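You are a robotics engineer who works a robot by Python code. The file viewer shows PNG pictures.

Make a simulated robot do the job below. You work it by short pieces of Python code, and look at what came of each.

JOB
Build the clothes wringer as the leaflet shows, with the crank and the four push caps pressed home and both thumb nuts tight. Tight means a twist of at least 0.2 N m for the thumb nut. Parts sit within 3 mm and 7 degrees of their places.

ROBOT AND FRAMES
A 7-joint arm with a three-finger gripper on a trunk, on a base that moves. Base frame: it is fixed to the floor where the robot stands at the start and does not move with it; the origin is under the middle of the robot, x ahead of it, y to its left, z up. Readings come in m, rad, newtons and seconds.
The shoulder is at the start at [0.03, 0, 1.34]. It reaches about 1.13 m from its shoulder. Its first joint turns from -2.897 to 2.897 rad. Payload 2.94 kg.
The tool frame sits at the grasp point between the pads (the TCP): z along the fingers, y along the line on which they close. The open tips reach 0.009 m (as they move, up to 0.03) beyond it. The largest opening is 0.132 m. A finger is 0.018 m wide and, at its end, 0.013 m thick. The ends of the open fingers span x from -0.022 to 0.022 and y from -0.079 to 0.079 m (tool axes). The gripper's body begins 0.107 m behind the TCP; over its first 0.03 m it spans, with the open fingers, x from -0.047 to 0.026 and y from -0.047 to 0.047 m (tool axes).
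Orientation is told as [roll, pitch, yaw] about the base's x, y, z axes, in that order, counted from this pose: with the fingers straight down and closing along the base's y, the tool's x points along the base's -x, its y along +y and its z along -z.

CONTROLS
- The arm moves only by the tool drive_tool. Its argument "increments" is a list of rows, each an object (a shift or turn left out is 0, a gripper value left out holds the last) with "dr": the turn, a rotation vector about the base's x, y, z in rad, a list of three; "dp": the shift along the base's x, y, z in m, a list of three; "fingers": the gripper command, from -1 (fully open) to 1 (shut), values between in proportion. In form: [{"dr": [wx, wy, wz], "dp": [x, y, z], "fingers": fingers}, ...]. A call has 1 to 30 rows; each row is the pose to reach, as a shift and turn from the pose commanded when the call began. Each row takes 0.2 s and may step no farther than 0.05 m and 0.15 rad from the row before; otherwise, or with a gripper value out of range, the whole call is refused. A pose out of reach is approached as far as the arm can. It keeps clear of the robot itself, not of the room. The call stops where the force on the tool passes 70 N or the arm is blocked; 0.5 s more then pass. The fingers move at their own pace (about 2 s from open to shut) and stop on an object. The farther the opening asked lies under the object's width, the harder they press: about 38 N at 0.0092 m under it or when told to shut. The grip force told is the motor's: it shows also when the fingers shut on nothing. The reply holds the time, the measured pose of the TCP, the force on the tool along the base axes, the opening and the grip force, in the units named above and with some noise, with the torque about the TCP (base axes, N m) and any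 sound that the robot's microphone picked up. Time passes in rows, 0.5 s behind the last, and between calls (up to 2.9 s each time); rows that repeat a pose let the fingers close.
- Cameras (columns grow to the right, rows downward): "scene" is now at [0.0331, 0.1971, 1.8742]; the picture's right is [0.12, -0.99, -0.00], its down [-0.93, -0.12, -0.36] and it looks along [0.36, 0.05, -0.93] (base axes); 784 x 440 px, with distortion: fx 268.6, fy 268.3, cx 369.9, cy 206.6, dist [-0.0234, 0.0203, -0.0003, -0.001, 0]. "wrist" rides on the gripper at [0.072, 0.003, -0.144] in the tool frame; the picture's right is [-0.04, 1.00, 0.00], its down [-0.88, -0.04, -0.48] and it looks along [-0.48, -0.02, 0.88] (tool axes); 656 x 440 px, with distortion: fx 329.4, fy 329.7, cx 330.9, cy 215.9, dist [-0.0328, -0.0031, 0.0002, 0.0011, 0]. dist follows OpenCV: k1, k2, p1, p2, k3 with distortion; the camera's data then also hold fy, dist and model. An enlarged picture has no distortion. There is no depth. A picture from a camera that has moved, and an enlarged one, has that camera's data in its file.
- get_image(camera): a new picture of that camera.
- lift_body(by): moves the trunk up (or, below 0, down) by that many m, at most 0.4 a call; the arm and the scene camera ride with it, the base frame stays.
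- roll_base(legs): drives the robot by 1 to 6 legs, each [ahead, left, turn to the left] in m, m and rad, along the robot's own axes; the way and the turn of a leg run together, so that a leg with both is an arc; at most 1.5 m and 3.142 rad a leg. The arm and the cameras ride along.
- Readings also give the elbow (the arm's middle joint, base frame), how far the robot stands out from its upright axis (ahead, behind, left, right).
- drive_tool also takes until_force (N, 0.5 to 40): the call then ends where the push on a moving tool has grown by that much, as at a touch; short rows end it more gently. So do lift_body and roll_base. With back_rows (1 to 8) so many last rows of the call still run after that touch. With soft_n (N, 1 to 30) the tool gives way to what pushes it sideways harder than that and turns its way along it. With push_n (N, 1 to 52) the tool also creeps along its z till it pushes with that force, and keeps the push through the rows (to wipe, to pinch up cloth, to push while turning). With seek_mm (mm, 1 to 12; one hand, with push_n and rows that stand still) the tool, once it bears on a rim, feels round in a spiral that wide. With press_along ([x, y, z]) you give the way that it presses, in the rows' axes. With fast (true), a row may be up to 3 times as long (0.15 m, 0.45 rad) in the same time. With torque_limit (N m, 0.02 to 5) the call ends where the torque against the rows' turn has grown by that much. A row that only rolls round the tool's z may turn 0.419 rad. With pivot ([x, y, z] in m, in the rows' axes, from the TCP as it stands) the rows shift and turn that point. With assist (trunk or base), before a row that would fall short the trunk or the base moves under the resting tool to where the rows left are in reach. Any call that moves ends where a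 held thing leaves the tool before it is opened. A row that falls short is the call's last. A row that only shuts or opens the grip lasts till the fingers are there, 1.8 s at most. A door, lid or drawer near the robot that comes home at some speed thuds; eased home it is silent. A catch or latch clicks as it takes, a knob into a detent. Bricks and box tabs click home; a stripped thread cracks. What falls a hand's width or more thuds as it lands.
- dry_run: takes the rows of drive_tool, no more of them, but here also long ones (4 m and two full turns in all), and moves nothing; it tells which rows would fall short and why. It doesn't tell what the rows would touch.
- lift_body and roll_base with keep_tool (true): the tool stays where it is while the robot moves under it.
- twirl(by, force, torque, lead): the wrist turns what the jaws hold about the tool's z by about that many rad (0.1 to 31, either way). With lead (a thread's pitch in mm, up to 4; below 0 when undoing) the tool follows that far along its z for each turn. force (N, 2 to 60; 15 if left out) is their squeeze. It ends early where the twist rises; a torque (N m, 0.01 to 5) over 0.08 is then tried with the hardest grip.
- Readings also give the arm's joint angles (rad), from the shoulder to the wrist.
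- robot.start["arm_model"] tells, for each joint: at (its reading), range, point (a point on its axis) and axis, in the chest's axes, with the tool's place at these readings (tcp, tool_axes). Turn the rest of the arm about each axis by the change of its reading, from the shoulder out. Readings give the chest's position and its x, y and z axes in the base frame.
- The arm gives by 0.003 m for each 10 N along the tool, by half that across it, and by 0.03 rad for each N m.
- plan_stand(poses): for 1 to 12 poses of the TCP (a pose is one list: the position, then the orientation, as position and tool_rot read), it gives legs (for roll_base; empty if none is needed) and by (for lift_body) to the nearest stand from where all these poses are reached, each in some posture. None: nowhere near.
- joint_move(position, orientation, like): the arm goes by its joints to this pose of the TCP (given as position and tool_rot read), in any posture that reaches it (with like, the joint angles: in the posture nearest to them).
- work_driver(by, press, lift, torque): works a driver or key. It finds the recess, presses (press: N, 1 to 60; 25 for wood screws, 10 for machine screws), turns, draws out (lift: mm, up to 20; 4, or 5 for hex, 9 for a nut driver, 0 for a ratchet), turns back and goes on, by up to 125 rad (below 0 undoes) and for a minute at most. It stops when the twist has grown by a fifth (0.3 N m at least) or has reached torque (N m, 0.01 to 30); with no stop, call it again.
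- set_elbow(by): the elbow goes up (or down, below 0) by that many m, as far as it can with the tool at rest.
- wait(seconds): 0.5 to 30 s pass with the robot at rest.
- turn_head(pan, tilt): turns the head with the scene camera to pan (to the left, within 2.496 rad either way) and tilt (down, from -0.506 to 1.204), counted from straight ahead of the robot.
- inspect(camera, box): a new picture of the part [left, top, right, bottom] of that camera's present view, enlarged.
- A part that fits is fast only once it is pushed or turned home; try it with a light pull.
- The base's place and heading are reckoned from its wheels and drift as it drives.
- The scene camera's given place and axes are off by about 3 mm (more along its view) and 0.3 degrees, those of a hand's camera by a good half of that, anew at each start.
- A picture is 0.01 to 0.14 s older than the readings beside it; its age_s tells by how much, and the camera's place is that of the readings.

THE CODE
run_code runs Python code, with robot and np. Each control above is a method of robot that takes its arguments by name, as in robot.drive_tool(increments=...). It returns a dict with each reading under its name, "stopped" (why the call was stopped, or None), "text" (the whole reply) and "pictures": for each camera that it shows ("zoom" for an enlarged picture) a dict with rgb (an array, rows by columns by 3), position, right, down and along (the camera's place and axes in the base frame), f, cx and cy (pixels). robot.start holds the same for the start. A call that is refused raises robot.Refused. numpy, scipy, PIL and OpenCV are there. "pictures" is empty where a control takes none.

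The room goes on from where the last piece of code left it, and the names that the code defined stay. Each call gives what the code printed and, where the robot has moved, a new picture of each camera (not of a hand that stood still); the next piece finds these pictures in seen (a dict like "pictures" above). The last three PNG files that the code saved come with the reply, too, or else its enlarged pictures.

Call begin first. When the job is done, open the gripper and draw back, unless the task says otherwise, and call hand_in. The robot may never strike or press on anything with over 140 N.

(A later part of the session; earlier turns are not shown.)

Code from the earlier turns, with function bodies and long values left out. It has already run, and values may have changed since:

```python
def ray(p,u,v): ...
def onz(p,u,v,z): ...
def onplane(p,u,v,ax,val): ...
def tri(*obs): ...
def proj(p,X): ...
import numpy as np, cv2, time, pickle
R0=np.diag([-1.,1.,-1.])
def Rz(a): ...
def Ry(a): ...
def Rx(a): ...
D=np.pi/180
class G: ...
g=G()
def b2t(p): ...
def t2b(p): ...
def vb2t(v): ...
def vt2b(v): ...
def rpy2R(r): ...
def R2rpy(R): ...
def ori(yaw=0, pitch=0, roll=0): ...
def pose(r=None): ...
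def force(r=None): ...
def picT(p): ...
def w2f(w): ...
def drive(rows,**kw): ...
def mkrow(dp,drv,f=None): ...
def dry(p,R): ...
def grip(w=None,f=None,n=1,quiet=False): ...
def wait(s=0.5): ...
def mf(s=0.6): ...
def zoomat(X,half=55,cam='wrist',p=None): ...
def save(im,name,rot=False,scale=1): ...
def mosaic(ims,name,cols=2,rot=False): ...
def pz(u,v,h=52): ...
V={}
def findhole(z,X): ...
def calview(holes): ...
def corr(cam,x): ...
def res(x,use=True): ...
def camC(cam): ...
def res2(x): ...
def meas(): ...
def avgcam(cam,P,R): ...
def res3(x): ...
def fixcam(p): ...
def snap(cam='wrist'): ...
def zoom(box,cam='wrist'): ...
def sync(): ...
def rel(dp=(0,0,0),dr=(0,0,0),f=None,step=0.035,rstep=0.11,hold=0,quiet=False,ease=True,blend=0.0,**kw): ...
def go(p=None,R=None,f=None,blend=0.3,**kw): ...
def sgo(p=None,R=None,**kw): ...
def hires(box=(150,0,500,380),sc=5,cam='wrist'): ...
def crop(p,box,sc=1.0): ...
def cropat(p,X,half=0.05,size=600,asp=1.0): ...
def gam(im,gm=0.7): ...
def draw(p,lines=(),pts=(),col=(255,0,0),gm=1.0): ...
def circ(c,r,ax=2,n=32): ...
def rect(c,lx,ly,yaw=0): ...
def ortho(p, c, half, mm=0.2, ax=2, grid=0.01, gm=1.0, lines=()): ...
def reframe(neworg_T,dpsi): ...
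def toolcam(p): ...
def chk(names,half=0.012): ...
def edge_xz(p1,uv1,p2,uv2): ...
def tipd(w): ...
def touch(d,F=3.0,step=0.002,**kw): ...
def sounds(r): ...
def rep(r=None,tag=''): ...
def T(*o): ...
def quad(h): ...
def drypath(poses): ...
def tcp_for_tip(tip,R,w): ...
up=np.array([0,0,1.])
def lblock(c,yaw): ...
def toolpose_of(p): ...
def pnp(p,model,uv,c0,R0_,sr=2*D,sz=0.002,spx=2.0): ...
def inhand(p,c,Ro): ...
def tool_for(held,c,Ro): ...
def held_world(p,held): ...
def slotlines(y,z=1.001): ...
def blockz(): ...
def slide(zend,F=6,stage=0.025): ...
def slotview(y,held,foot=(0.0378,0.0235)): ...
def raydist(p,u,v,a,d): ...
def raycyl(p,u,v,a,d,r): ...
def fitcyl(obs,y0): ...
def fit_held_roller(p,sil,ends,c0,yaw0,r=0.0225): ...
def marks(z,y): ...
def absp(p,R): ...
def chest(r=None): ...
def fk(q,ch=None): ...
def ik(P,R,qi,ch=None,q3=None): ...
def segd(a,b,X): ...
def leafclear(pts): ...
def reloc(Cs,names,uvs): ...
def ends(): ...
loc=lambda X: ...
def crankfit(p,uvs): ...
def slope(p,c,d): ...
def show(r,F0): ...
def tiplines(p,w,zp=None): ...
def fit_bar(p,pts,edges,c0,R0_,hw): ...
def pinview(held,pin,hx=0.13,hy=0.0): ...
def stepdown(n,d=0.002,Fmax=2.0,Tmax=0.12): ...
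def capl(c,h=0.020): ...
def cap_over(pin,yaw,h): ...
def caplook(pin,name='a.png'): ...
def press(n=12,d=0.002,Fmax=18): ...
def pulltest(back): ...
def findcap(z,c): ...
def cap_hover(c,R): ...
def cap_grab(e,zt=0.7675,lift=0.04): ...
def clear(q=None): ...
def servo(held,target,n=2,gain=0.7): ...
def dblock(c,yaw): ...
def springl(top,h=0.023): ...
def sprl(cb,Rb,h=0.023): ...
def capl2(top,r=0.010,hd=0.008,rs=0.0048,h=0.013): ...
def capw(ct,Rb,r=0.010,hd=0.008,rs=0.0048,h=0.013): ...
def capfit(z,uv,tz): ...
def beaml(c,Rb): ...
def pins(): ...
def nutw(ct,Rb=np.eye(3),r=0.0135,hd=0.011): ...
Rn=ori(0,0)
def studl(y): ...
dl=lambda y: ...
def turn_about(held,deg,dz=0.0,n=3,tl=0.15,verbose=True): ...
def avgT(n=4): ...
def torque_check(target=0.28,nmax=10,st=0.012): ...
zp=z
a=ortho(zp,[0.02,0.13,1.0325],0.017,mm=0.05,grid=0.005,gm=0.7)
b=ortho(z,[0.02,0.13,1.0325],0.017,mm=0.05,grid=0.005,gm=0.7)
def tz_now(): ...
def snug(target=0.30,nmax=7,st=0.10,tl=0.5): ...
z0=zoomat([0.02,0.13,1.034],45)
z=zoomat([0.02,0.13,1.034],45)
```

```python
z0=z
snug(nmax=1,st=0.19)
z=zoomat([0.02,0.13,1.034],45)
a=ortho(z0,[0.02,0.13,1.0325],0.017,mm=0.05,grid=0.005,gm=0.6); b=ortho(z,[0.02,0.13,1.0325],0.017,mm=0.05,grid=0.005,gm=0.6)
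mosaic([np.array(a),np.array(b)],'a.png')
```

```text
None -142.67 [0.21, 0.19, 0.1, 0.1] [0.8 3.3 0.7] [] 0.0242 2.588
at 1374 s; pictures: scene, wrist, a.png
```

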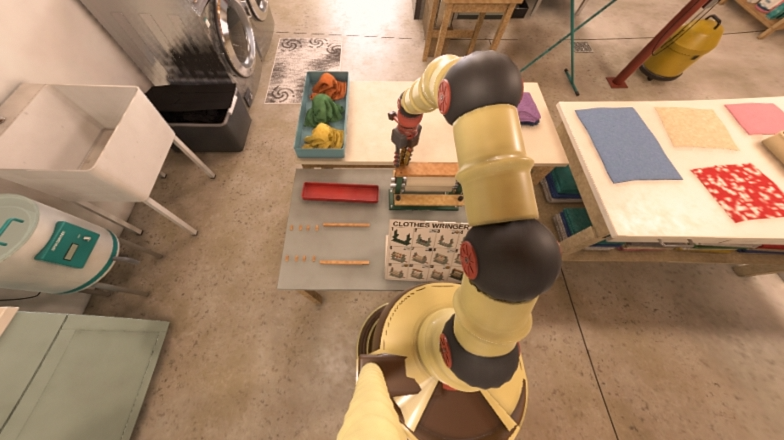

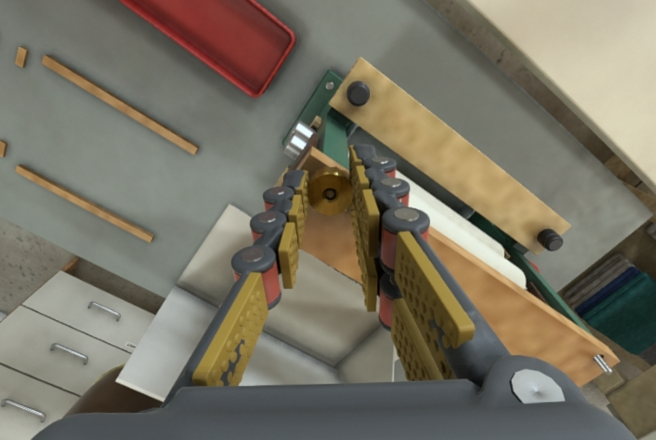

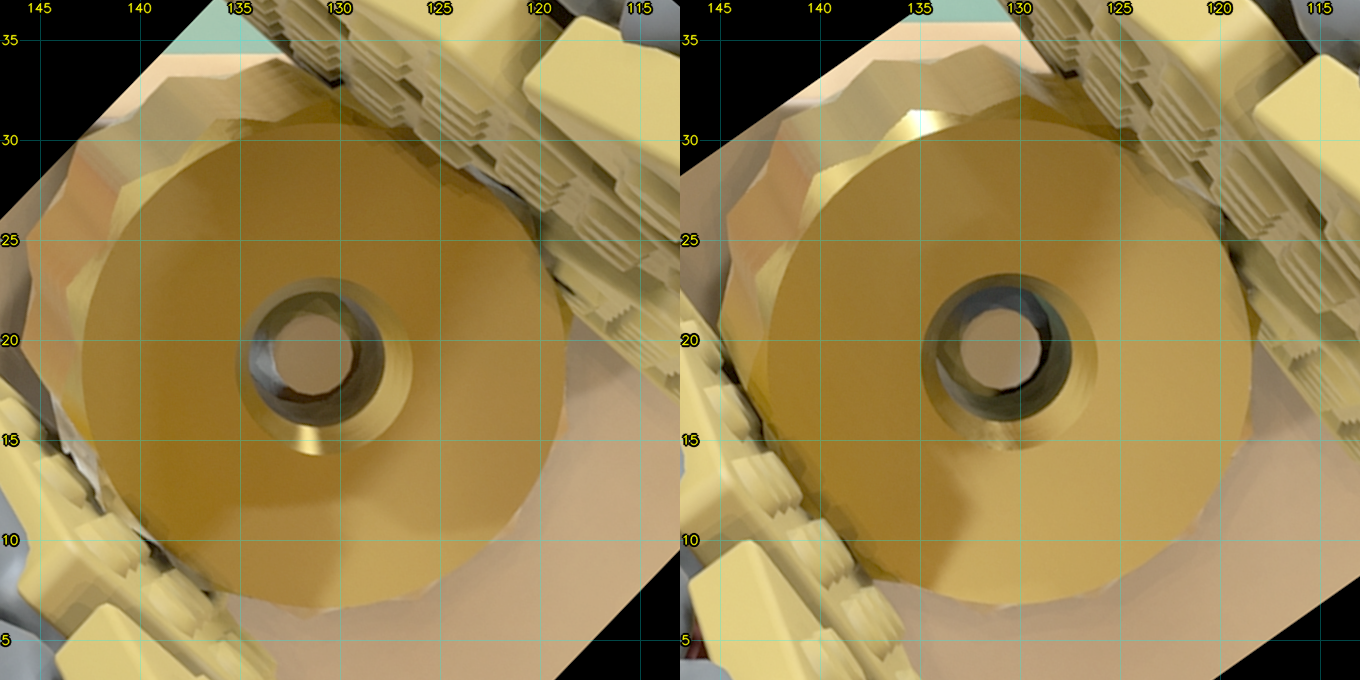

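```python
grip(0.040,n=2)
r=rel([0,0,0.06],step=0.01,ease=False,until_force=5,quiet=True)
sgo([0.02,0.05,1.115],ori(-90,0),quiet=True)
sgo([-0.10,-0.15,1.12],ori(-45,0),quiet=True)
sgo([-0.17,-0.33,1.12],ori(-20,0),quiet=True); print(clear())
nn=np.array([-0.243,-0.294,0.776])
z1=zoomat(nn,35); V['P1']=z1
zs=zoomat([0.02,0.13,1.025],14,'scene')
mosaic([z1['rgb'],zs['rgb']],'a.png')
print(onz(V['M4'],635/2,782/2,0.776))
```

```text
t=1375.2 p [  21.5  131.5 1049.8] rpy [  -0.5    0.7 -142.6] F [0.4 0.6 0.7] T [ 0.   -0.04  0.01] w 39.6 f 0.1  mean force: [-0.05, 1.69, -1.89]
[np.float64(0.305), np.float64(0.399)]
[-0.2418 -0.2943  0.776 ]
at 1386 s; pictures: scene, wrist, a.png
```

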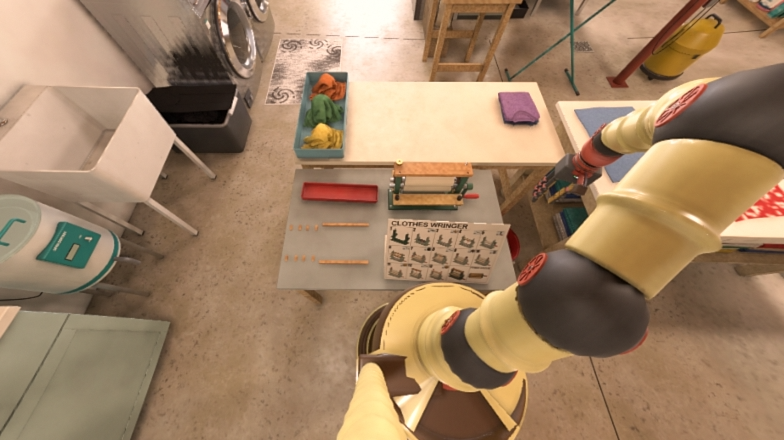

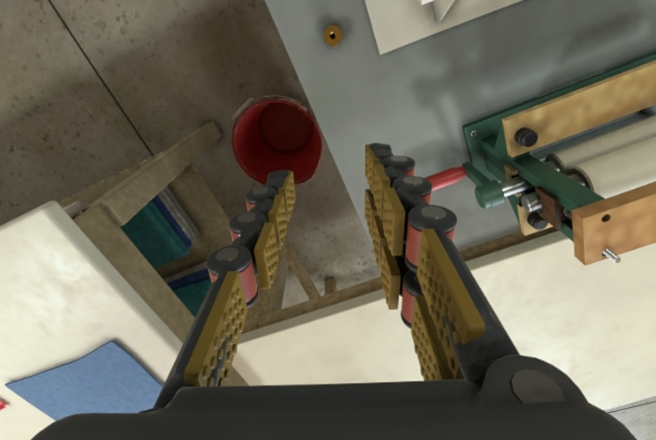

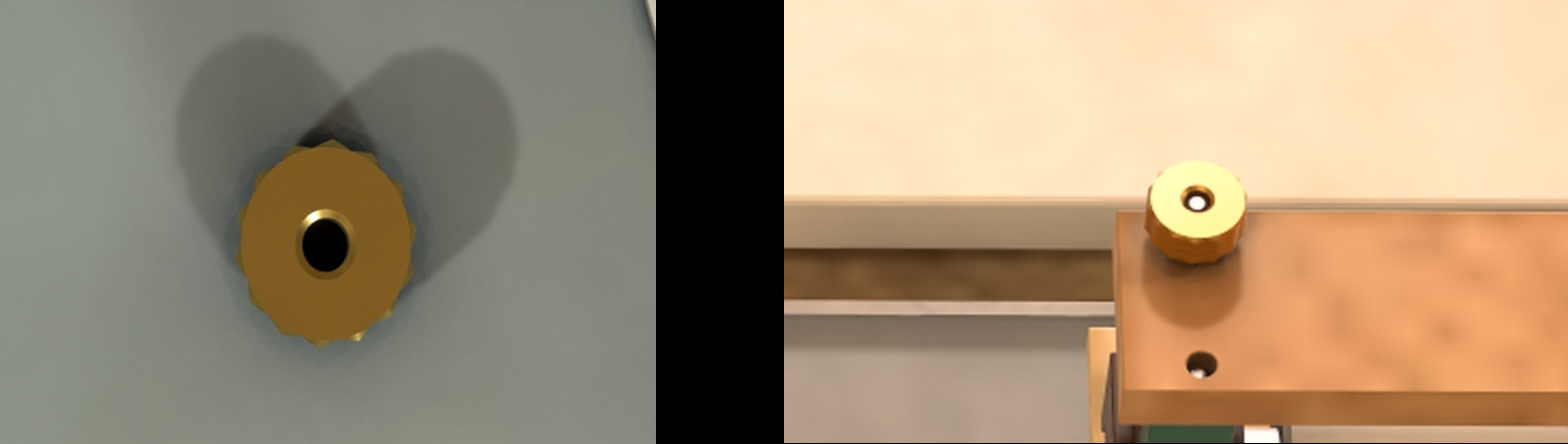

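```python
nn=onz(z1,326,244,0.7765); print(nn)
Rq=Rx(15*D)@ori(90,0)
print(drypath([([-0.17,-0.36,1.12],ori(40,0)),([-0.2,-0.37,1.12],Rq),([nn[0],nn[1]-0.06,1.0],Rq),([nn[0],nn[1]-0.006,0.796],Rq)]))
sgo([-0.15,-0.37,1.12],ori(40,0),quiet=True)
tcp=np.array([nn[0],nn[1],0.772])-Rq[:,2]*(0.0295-0.0047); print(tcp)
sgo(tcp-Rq[:,2]*0.33,Rq,quiet=True); print(clear(),g.last['joint angles'])
sgo(tcp-Rq[:,2]*0.16,Rq,quiet=True); print(clear(),g.last['joint angles'])
z=zoomat(nn,45); V['P2']=z
save(draw(z,nutw(nn,r=0.013,hd=0.010),col=(0,0,255),gm=0.8),'a.png')
```

```text
[-0.2408 -0.2954  0.7765]
every row is in reach
[-0.2408 -0.3018  0.796 ]
[np.float64(0.336), np.float64(0.482)] [0.949, 0.414, 0.538, 1.401, 0.185, 1.005, -2.627]
[np.float64(0.186), np.float64(0.372)] [0.908, 0.585, 0.675, 1.381, 0.251, 0.717, -2.676]
at 1393 s; pictures: scene, wrist, a.png
```

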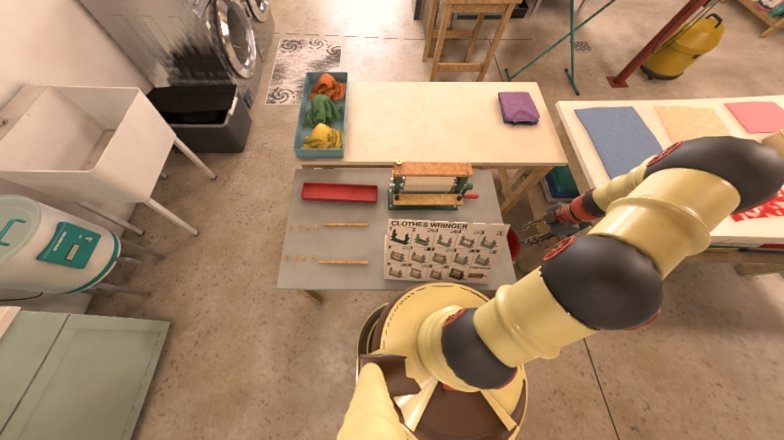

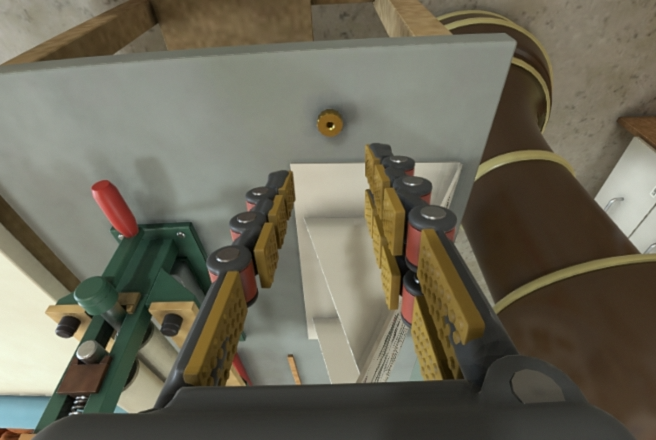

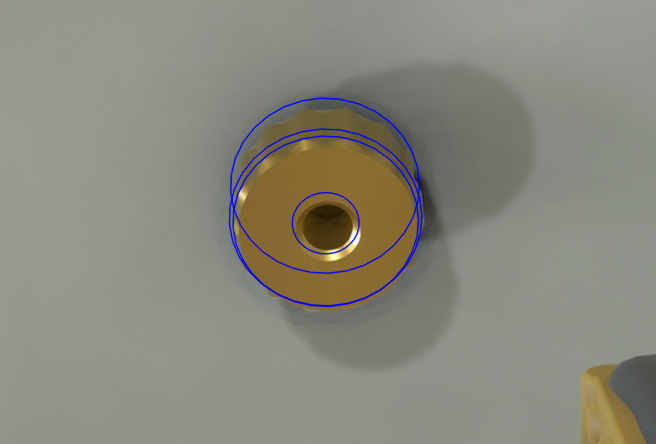

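```python
p=snap(); print(onz(p,292,163,0.763),onz(p,460,163,0.763))
nn=onz(z,328,229,0.7765); print(nn)
tcp=np.array([nn[0],nn[1],0.772])-Rq[:,2]*(0.0295-0.0047)
r=go(tcp-Rq[:,2]*0.09,Rq,step=0.005,ease=False,until_force=3,quiet=True); print(clear(),r['stopped'])
if not r['stopped']: r=go(tcp-Rq[:,2]*0.025,Rq,step=0.005,ease=False,until_force=3); print(clear())
z=zoomat(nn,55); V['P3']=z; P,R=toolpose_of(z); print(P)
save(draw(z,nutw(nn,r=0.013,hd=0.010),col=(0,0,255),gm=0.8),'a.png',scale=1.2)
```

```text
[-0.1968 -0.2434  0.763 ] [-0.3851 -0.2342  0.763 ]
[-0.2412 -0.2945  0.7765]
[np.float64(0.137), np.float64(0.339)] None
 t=1399.4 p [-240.  -308.5  821.6] rpy [  0.  -15.1  89.9] F [-0.2 -0.7  0.1] T [-0.02  0.03 -0.02] w 39.6 f 0.0  
[np.float64(0.116), np.float64(0.321)]
[-0.24   -0.3073  0.8216]
at 1399 s; pictures: scene, wrist, a.png
```

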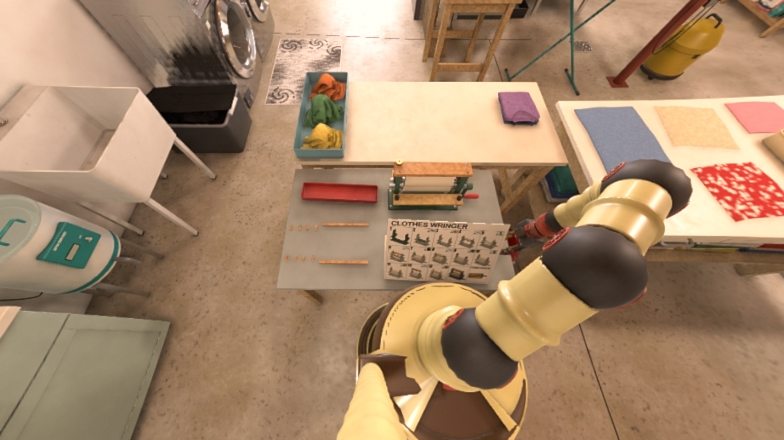

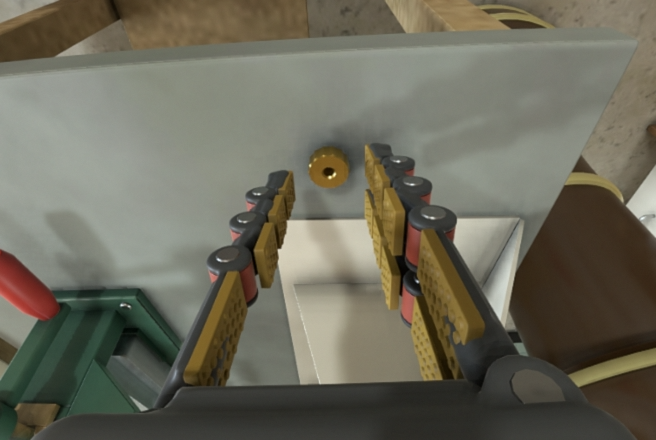

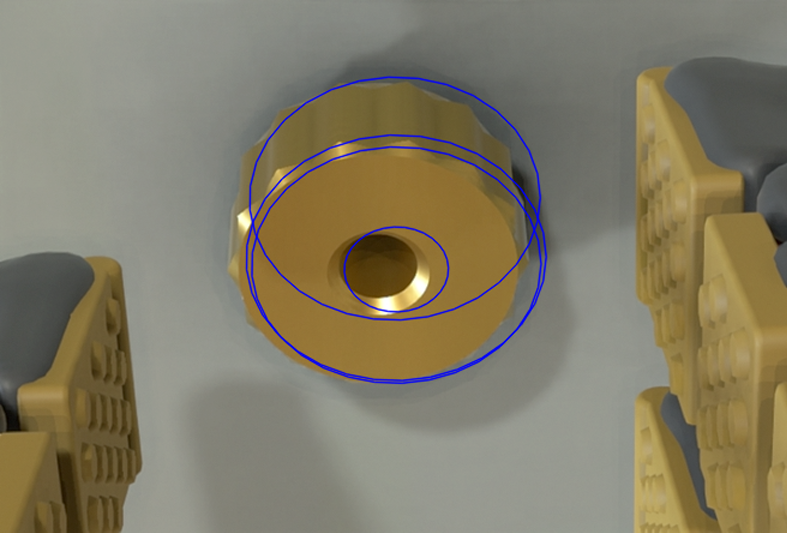

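```python
nn=onz(z,380/1.2,273/1.2,0.7765); print(nn)
tcp=np.array([nn[0],nn[1],0.7725])-Rq[:,2]*(0.0295-0.0047)
r=rel(tcp-P,step=0.003,ease=False,until_force=2.5); print(clear())
grip(0.020,n=2)
z0=zoomat(nn,45)
r=rel([0,-0.002,0.008],step=0.004,hold=1)
r=rel([0.11,0.0,0],step=0.01,ease=False,until_force=4); print(clear())
z=zoomat(nn+[0.11,-0.002,0.008],45)
mosaic([draw(z0,nutw(nn,r=0.013,hd=0.010),col=(0,0,255),gm=0.8),draw(z,nutw(nn+[0.11,-0.002,0.008],r=0.013,hd=0.010),col=(0,0,255),gm=0.8)],'a.png')
```

```text
[-0.2398 -0.2942  0.7765]
 t=1401.5 p [-240.5 -300.6  795.7] rpy [  0.  -15.1  89.9] F [0.2 0.1 0.1] T [ 0.01 -0.    0.01] w 39.6 f 0.1  
[np.float64(0.117), np.float64(0.318)]
 t=1402.7 p [-240.9 -300.3  795.5] rpy [  0.  -15.1  89.9] F [-0.   0.6  0.1] T [-0.01 -0.02 -0.02] w 24.3 f 15.8  mean force: [0.06, 0.22, 0.32]
 t=1404.1 p [-242.3 -302.7  804.1] rpy [  0.  -15.1  89.9] F [ 0.4 -0.5  0.5] T [ 0.03  0.01 -0.04] w 24.3 f 15.2  
 t=1409.0 p [-132.1 -303.4  803.1] rpy [  0.1 -15.1  89.9] F [-0.4  0.1 -0.7] T [-0.02  0.    0.03] w 24.3 f 15.8  
[np.float64(0.157), np.float64(0.253)]
at 1409 s; pictures: scene, wrist, a.png
```

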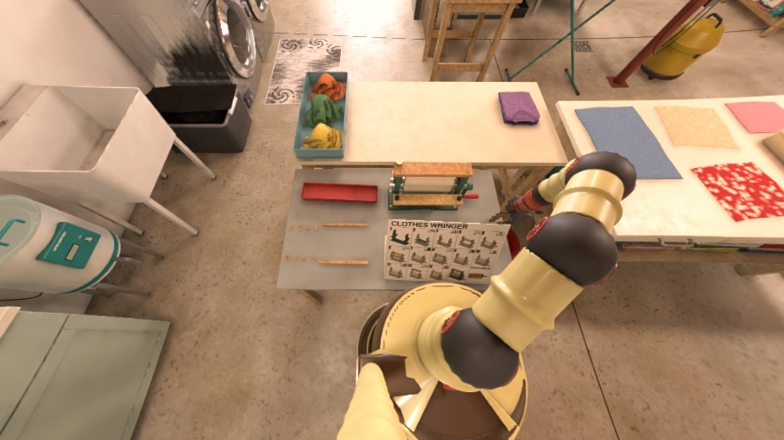

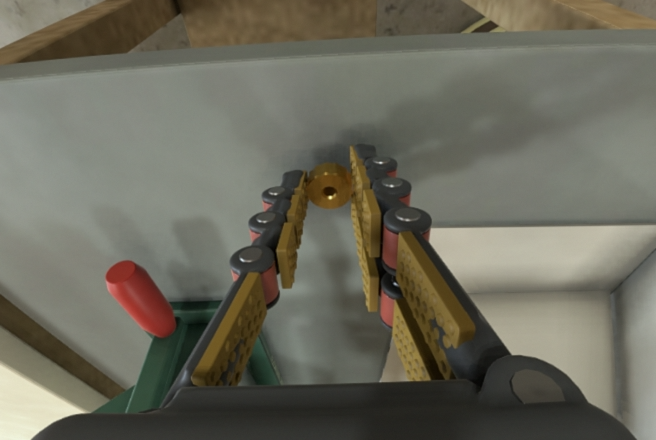

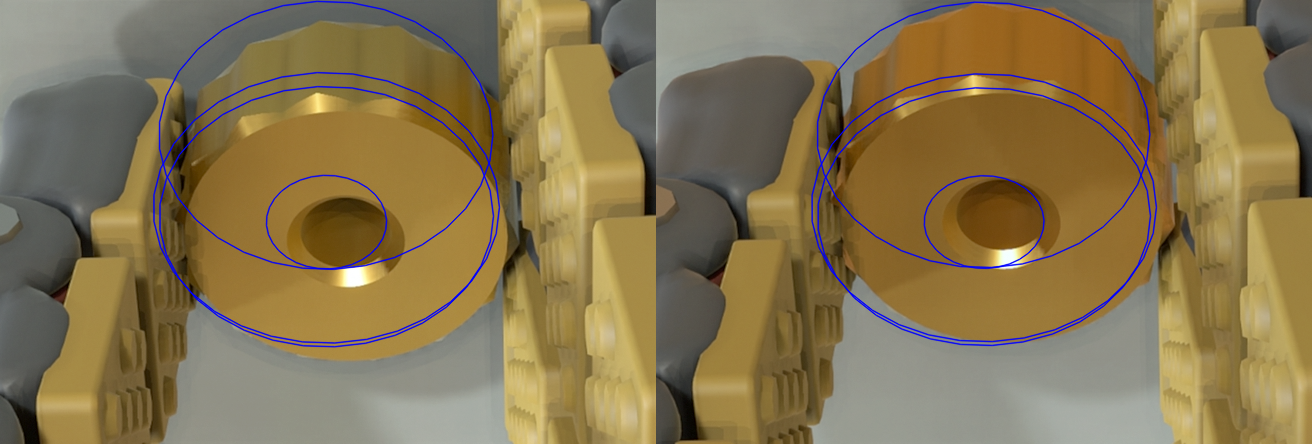

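```python
r=rel([0.025,0.005,0],step=0.01,ease=False,until_force=4,quiet=True)
F0=mf()
r=rel([0,0,-0.005],hold=2,quiet=True); show(r,F0)
stepdown(7,d=0.001,Fmax=1.0,Tmax=0.2)
P,R=toolpose_of(snap()); nn2=P+R[:,2]*0.0248; nn2[2]=0.7765; print(nn2)
grip(0.040,n=2)
r=rel(-Rq[:,2]*0.04,step=0.008,ease=False,until_force=4,quiet=True)
sgo([nn2[0],nn2[1]-0.005,0.85],ori(60,0),quiet=True); print(clear())
sgo([nn2[0],nn2[1],0.826],ori(60,0)); print(clear())
z=zoomat(nn2,55); V['P4']=z; P,R=toolpose_of(z); print(P)
save(draw(draw(z,nutw(nn2,r=0.013,hd=0.010),col=(0,0,255),gm=0.8),tiplines(z,0.040,0.776)),'a.png',scale=1.2)
```

```text
[-106.5 -298.4  796.8] [-0.3  0.  -0.4] [0.02 0.01 0.01] 0.0243 []
[-106.7 -298.3  796.8] [ 0.1 -0.2  0.2] [-0.02  0.01  0.01] 0.0243 []
[-106.2 -298.   796.4] [ 0.8 -0.2 -0.5] [-0.01  0.    0.  ] 0.0243 []
[-106.3 -296.9  796.1] [ 0.  -0.1 -0.1] [-0.01 -0.02  0.01] 0.0243 []
[-106.6 -299.5  793.7] [-0.   0.5  1.5] [ 0.02 -0.    0.04] 0.0243 []
[-0.1062 -0.2921  0.7765]
 t=1415.5 p [-106.4 -299.8  793.2] rpy [  0.1 -15.1  89.9] F [ 0.8 -0.3  1.8] T [-0.06 -0.   -0.02] w 39.7 f 0.1  mean force: [0.32, 0.01, 1.45]
[np.float64(0.141), np.float64(0.194)]
 t=1420.3 p [-105.9 -292.6  826.2] rpy [ 0.2  0.1 60.3] F [-1.  -0.1 -0.5] T [ 0.04 -0.03 -0.02] w 39.7 f 0.0  
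[np.float64(0.139), np.float64(0.185)]
[-0.1058 -0.293   0.826 ]
at 1420 s; pictures: scene, wrist, a.png
```

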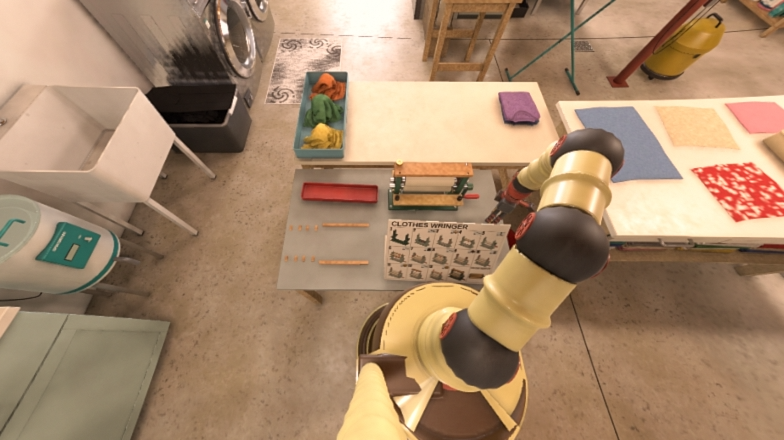

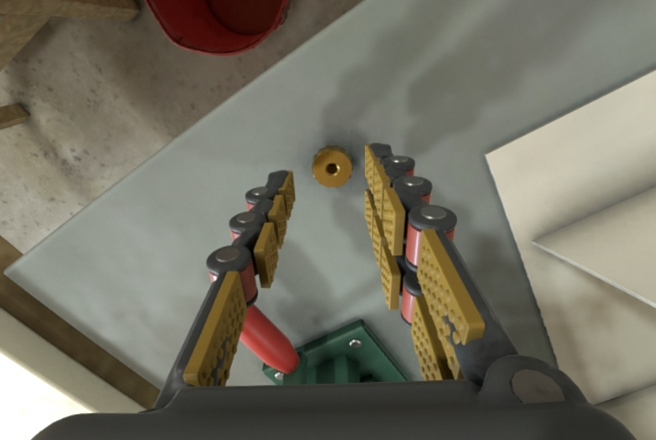

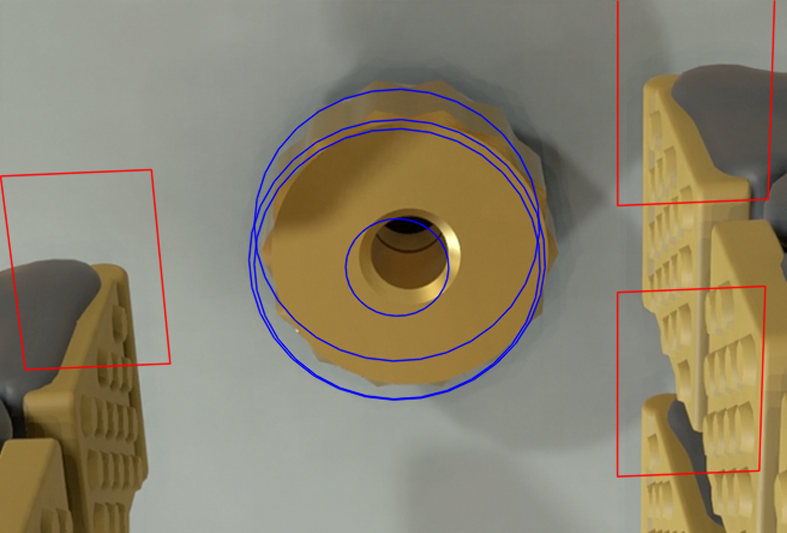

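```python
c=onz(z,410/1.2,256/1.2,0.7765); print(c)
r=rel([c[0]-P[0],c[1]-P[1],0.7948-P[2]],step=0.004,ease=False,until_force=3); print(clear())
grip(0.018,n=2)
z0=zoomat(c,40); P,R=toolpose_of(z0); print(P); tz=P[2]-0.7765; print(tz)
rel([0,0,0.03],step=0.008,ease=False,until_force=4)
z=zoomat(c+[0,0,0.03],40); V['P5']=z
held=(np.array([0,0,tz]),R0.copy())
cb,Rb=held_world(z,held)
save(draw(z,[circ(cb,0.0043),circ(cb,0.012),circ(cb,0.0003),circ(cb-0.015*up,0.0033)],gm=0.7),'a.png',scale=1.5)
```

```text
[-0.1077 -0.2924  0.7765]
 t=1422.5 p [-107.9 -290.9  794.5] rpy [ 0.1  0.1 60.3] F [ 0.3  0.9 -0.2] T [0.03 0.02 0.  ] w 39.7 f 0.1  
[np.float64(0.136), np.float64(0.185)]
 t=1423.9 p [-107.8 -291.   794.6] rpy [ 0.2  0.1 60. ] F [ 0.4  0.1 -0.8] T [-0.01 -0.01 -0.02] w 24.1 f 21.6  mean force: [0.09, -0.09, 0.01]
[-0.108  -0.2912  0.7952]
0.01873456785094807
 t=1425.8 p [-108.1 -290.8  825. ] rpy [ 0.2  0.1 60. ] F [-0.3 -0.1 -0.2] T [0.   0.   0.02] w 24.1 f 21.3
at 1426 s; pictures: scene, wrist, a.png
```

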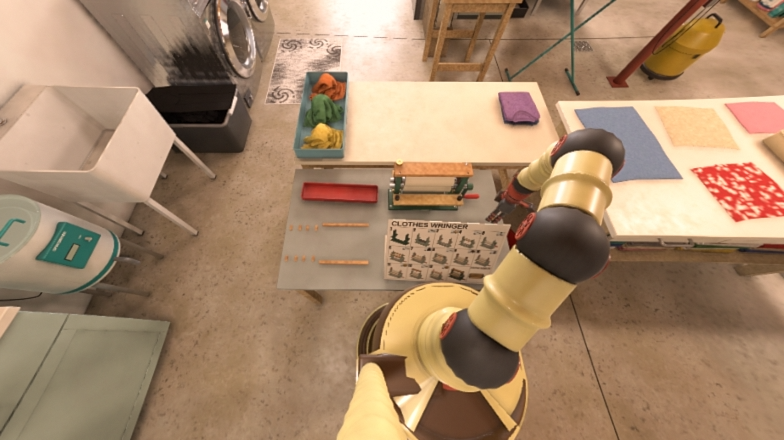

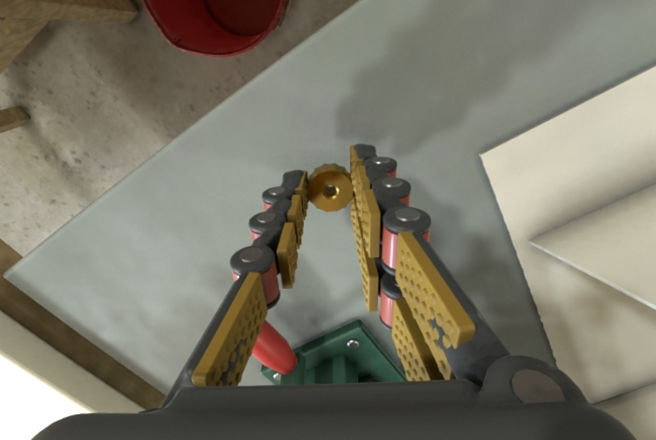

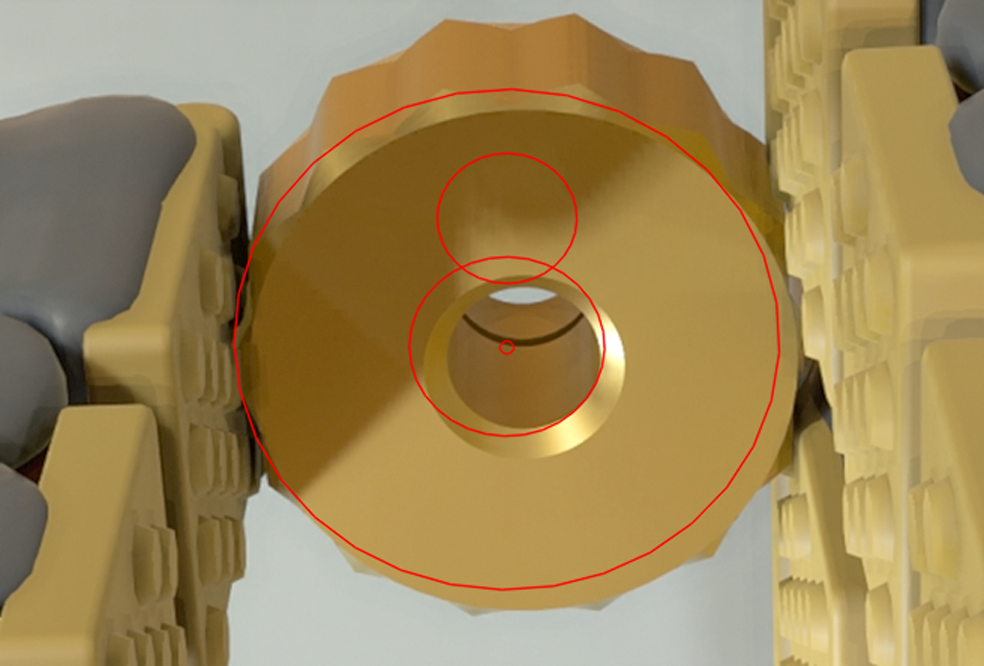

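```python
held=(capfit(z,(525/1.5,366/1.5),tz),R0.copy()); print(held[0])
sgo([-0.108,-0.291,1.12],ori(60,0),quiet=True)
studR=np.array([0.020,-0.130,1.0317])
sgo(studR+[0,0,0.016+0.052]-Rn@held[0],Rn,quiet=True)
sgo(studR+[0,0,0.016+0.036]-Rn@held[0],Rn)
z=zoomat(studR+[0,0,0.02],60); V['P6']=z
cb,Rb=held_world(z,held); print(cb,g.last['joint angles'])
zd=zoomat([-0.02,-0.13,1.0136],20)
mosaic([draw(draw(z,studl(-0.13),gm=0.8),[circ(cb,0.0043),circ(cb,0.012)],col=(0,0,255)),draw(zd,dl(-0.13),gm=0.6)],'a.png')
```

```text
[-0.001   0.0008  0.0187]
 t=1432.0 p [  19.5 -131.  1103. ] rpy [-0.2 -0.1  0.1] F [ 0.9  0.1 -0.6] T [-0.01 -0.05  0.  ] w 24.1 f 21.0  
[ 0.0199 -0.1299  1.084 ] [0.286, 0.483, 0.506, 1.328, -0.002, 0.817, -0.274]
at 1432 s; pictures: scene, wrist, a.png
```

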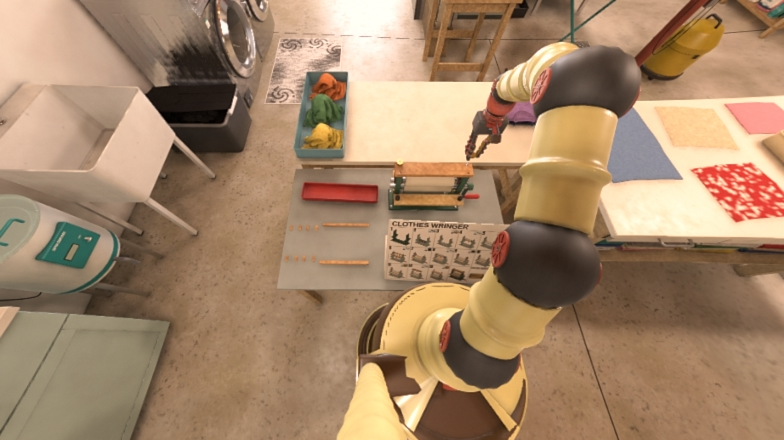

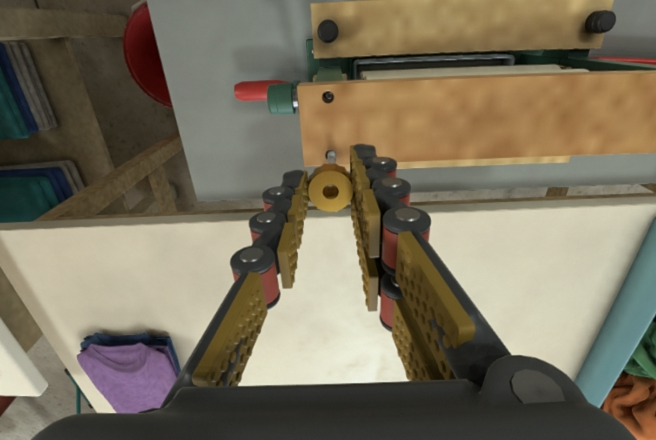

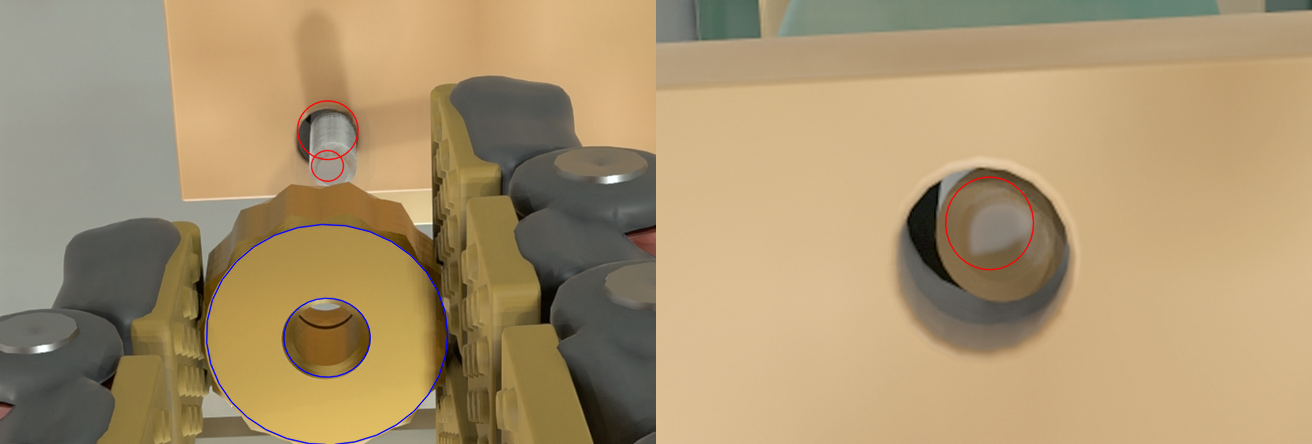

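```python
r=rel([0.0002,0.0005,1.0507-cb[2]],step=0.004,ease=False,until_force=2.5)
z=zoomat([-0.02,-0.13,1.0136],20); V['P7']=z
cb,Rb=held_world(z,held); print(cb)
save(draw(z,dl(-0.13),gm=0.6),'a.png')
```

```text
t=1434.3 p [  20.8 -130.6 1068.6] rpy [-0.2  0.   0.1] F [-0.3  1.3 -1.2] T [ 0.03 -0.03 -0.03] w 24.1 f 21.4  
[ 0.0212 -0.1298  1.0502]
at 1434 s; pictures: scene, wrist, a.png
```

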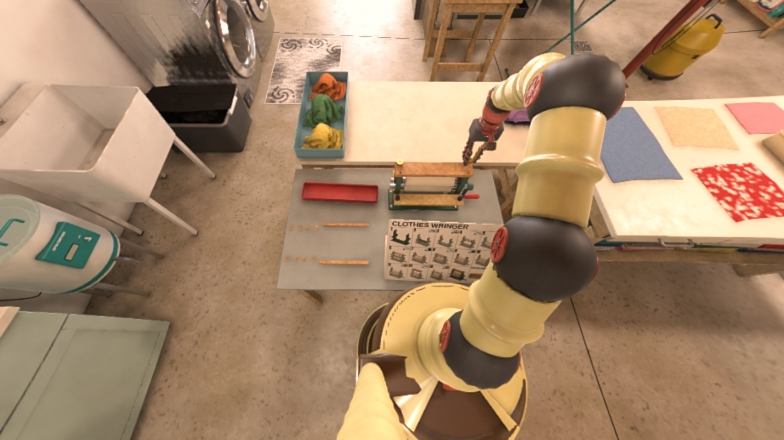

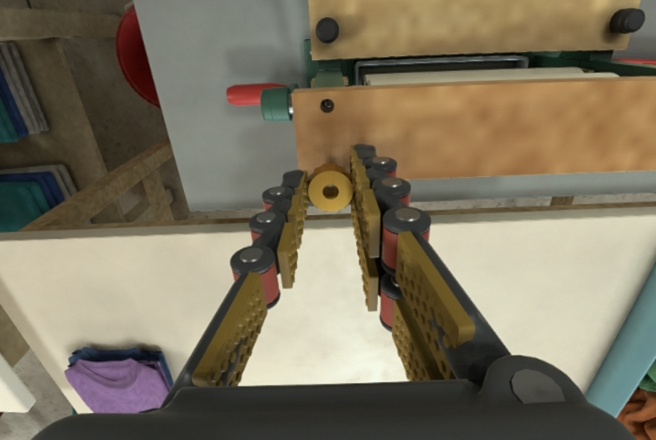

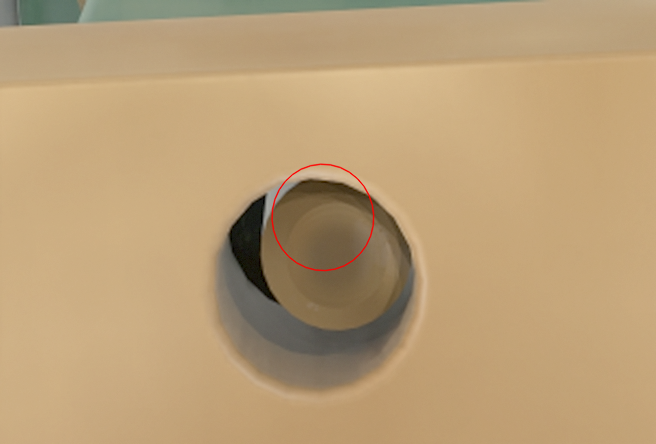

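```python
F0=mf()
r=rel([0.0002,0.0003,-0.001],hold=2,quiet=True); show(r,F0)
ok=stepdown(16,d=0.001,Fmax=3.0,Tmax=0.2); print(ok)
z=snap(); cb,Rb=held_world(z,held); print(cb)
z2=zoomat(cb,45)
save(draw(z2,[circ(cb,0.0043),circ(cb,0.012)],col=(0,0,255),gm=0.8),'a.png')
```

```text
[  18.8 -128.8 1067. ] [ 0.1  0.4 -0.1] [-0.02  0.02  0.02] 0.0241 []
[  18.7 -128.8 1067.1] [ 0.1 -0.1  0. ] [-0.02  0.   -0.04] 0.0241 []
[  19.8 -129.1 1067.5] [ 0.4 -0.3  0.5] [-0.01 -0.03  0.01] 0.0241 []
[  19.7 -129.7 1064.8] [-0.4  0.3 -0.2] [-0.   -0.01  0.01] 0.0241 []
[  19.5 -129.5 1064.3] [ 0.2 -0.5  0.6] [-0.04  0.02  0.04] 0.0241 []
[  19.1 -130.8 1063.1] [ 0.5  0.3 -0.2] [ 0.04 -0.02  0.  ] 0.0241 []
[  19.2 -130.3 1062.4] [ 1.7 -0.8  0.5] [ 0.02 -0.08 -0.01] 0.0241 []
[  19.7 -130.2 1061.2] [ 0.7 -0.   0.3] [-0.04 -0.02 -0.01] 0.0241 []
[  20.2 -130.  1060.3] [-0.   0.1  0.4] [-0.03  0.01  0.  ] 0.0241 []
[  20.4 -130.1 1058.3] [ 0.1  0.1 -0.1] [ 0.02 -0.03  0.01] 0.0241 []
[  18.8 -129.7 1058. ] [0.2 0.4 0.3] [ 0.    0.   -0.02] 0.0241 []
[  19.8 -130.5 1056.2] [1.1 1.3 0.1] [ 0.03 -0.05  0.04] 0.0241 []
[  20.8 -128.8 1055.1] [0.7 0.2 0.2] [ 0.02 -0.02 -0.01] 0.0241 []
[  20.8 -128.8 1055.1] [ 2.2 -0.4  1.6] [ 0.01 -0.02  0.03] 0.0241 []
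[  20.8 -128.8 1055.1] [ 2.3 -0.6  4.5] [0.04 0.01 0.01] 0.0241 []
False
[ 0.0217 -0.1281  1.0368]
at 1446 s; pictures: scene, wrist, a.png
```

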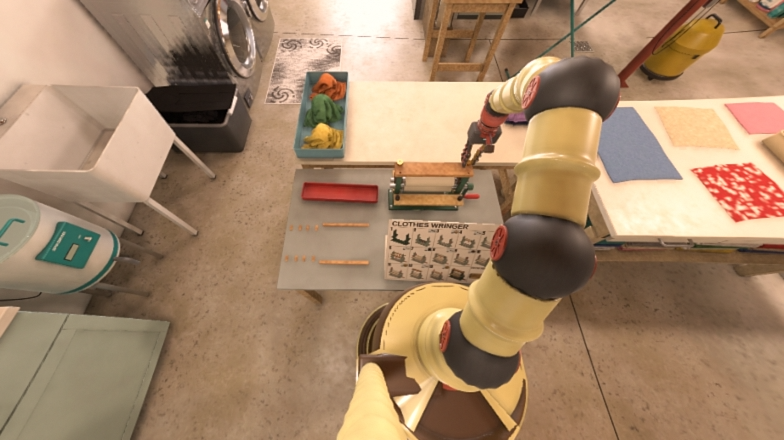

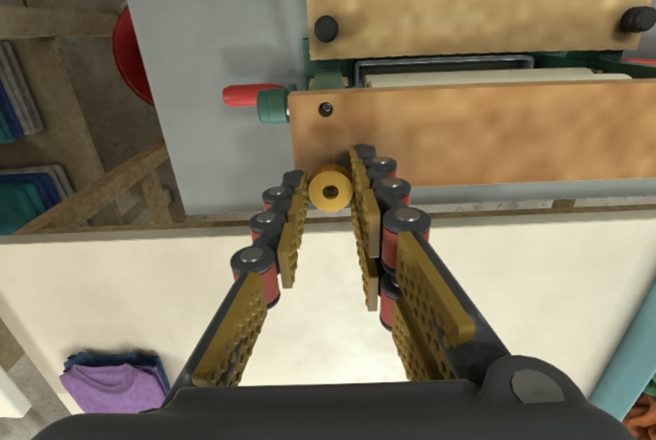

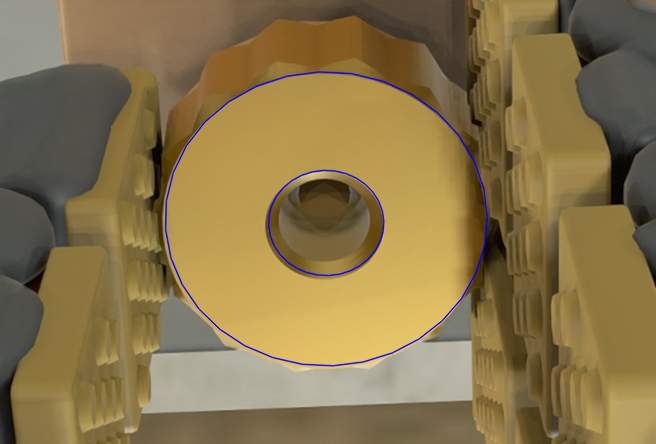

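```python
r=turn_about(held,-135,dz=-0.0004)
grip(0.034,n=2)
sgo([0.020,-0.130,1.055],ori(-60,0),quiet=True,rstep=0.13)
sgo([0.020,-0.130,1.055],ori(10,0),quiet=True,rstep=0.13)
z=zoomat([0.02,-0.13,1.037],45); P,R=toolpose_of(z); print(P,g.last['joint angles'])
save(draw(z,[circ([P[0],P[1],1.037],0.0043),circ([P[0],P[1],1.037],0.012)],gm=0.8),'a.png',scale=1.5)
```

```text
t=1447.5 p [  20.6 -128.2 1055. ] rpy [ -0.2  -0.2 -44.9] F [ 1.8 -0.7  3.6] T [ 0.03 -0.02  0.02] w 24.1 f 21.8  
 t=1449.2 p [  19.4 -128.8 1056.2] rpy [  0.2  -0.1 -90. ] F [ 1.7 -0.9  5.3] T [-0.02 -0.02  0.03] w 24.1 f 21.2  
 t=1450.9 p [  19.4 -128.9 1055.1] rpy [   0.    -0.1 -134.8] F [-1.4 -1.   6.4] T [0.02 0.01 0.02] w 24.1 f 21.0  
 t=1452.7 p [  19.4 -128.4 1056. ] rpy [   0.    -0.1 -134.8] F [ 0.5  0.7 -0.2] T [-0.02 -0.01 -0.01] w 34.6 f 0.0  mean force: [0.8, -0.18, -0.24]
[ 0.0199 -0.1298  1.0545] [0.284, 0.546, 0.534, 1.306, 0.0, 0.752, -0.445]
at 1458 s; pictures: scene, wrist, a.png
```

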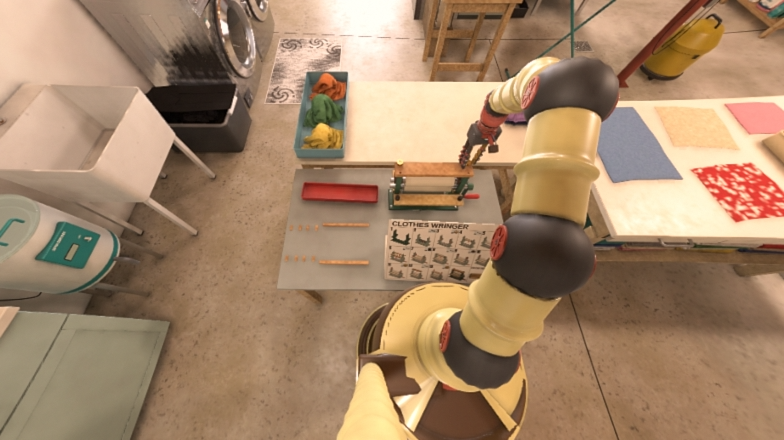

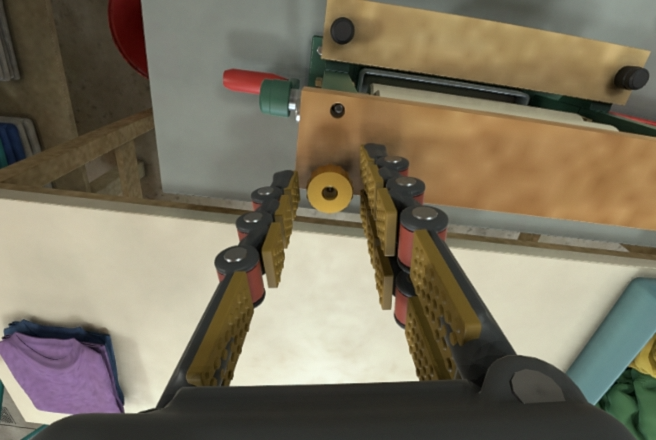

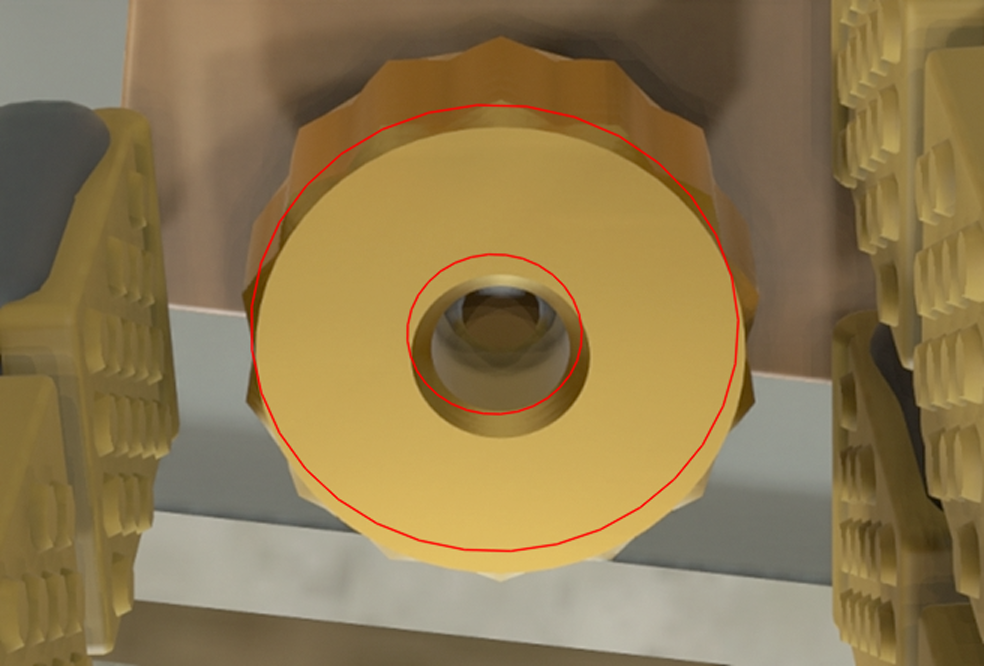

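```python
rel([0.0009,0.0004,0],hold=1,quiet=True)
r=robot.twirl(by=30,force=15,torque=0.3,lead=1.0); g.last=r
print(r['stopped']); rep(r)
z=zoomat([0.02,-0.13,1.034],45); P,R=toolpose_of(z); print(P,g.last['joint angles']); V['P8']=z
save(draw(z,[circ([P[0],P[1],1.0335],0.0043),circ([P[0],P[1],1.0335],0.012)],gm=0.8),'a.png',scale=1.5)
```

```text
None
 t=1519.0 p [  19.2 -129.5 1050.6] rpy [   0.     0.8 -160.8] F [ 0.   0.1 -0.5] T [-0.02 -0.05 -0.04] w 35.9 f 0.0  mean force: [-0.21, -0.47, -0.23] | fingers rolled: 18.675 | strokes: 7
[ 0.0192 -0.1282  1.0508] [0.286, 0.545, 0.534, 1.318, 0.012, 0.728, 2.524]
at 1519 s; pictures: scene, wrist, a.png
```

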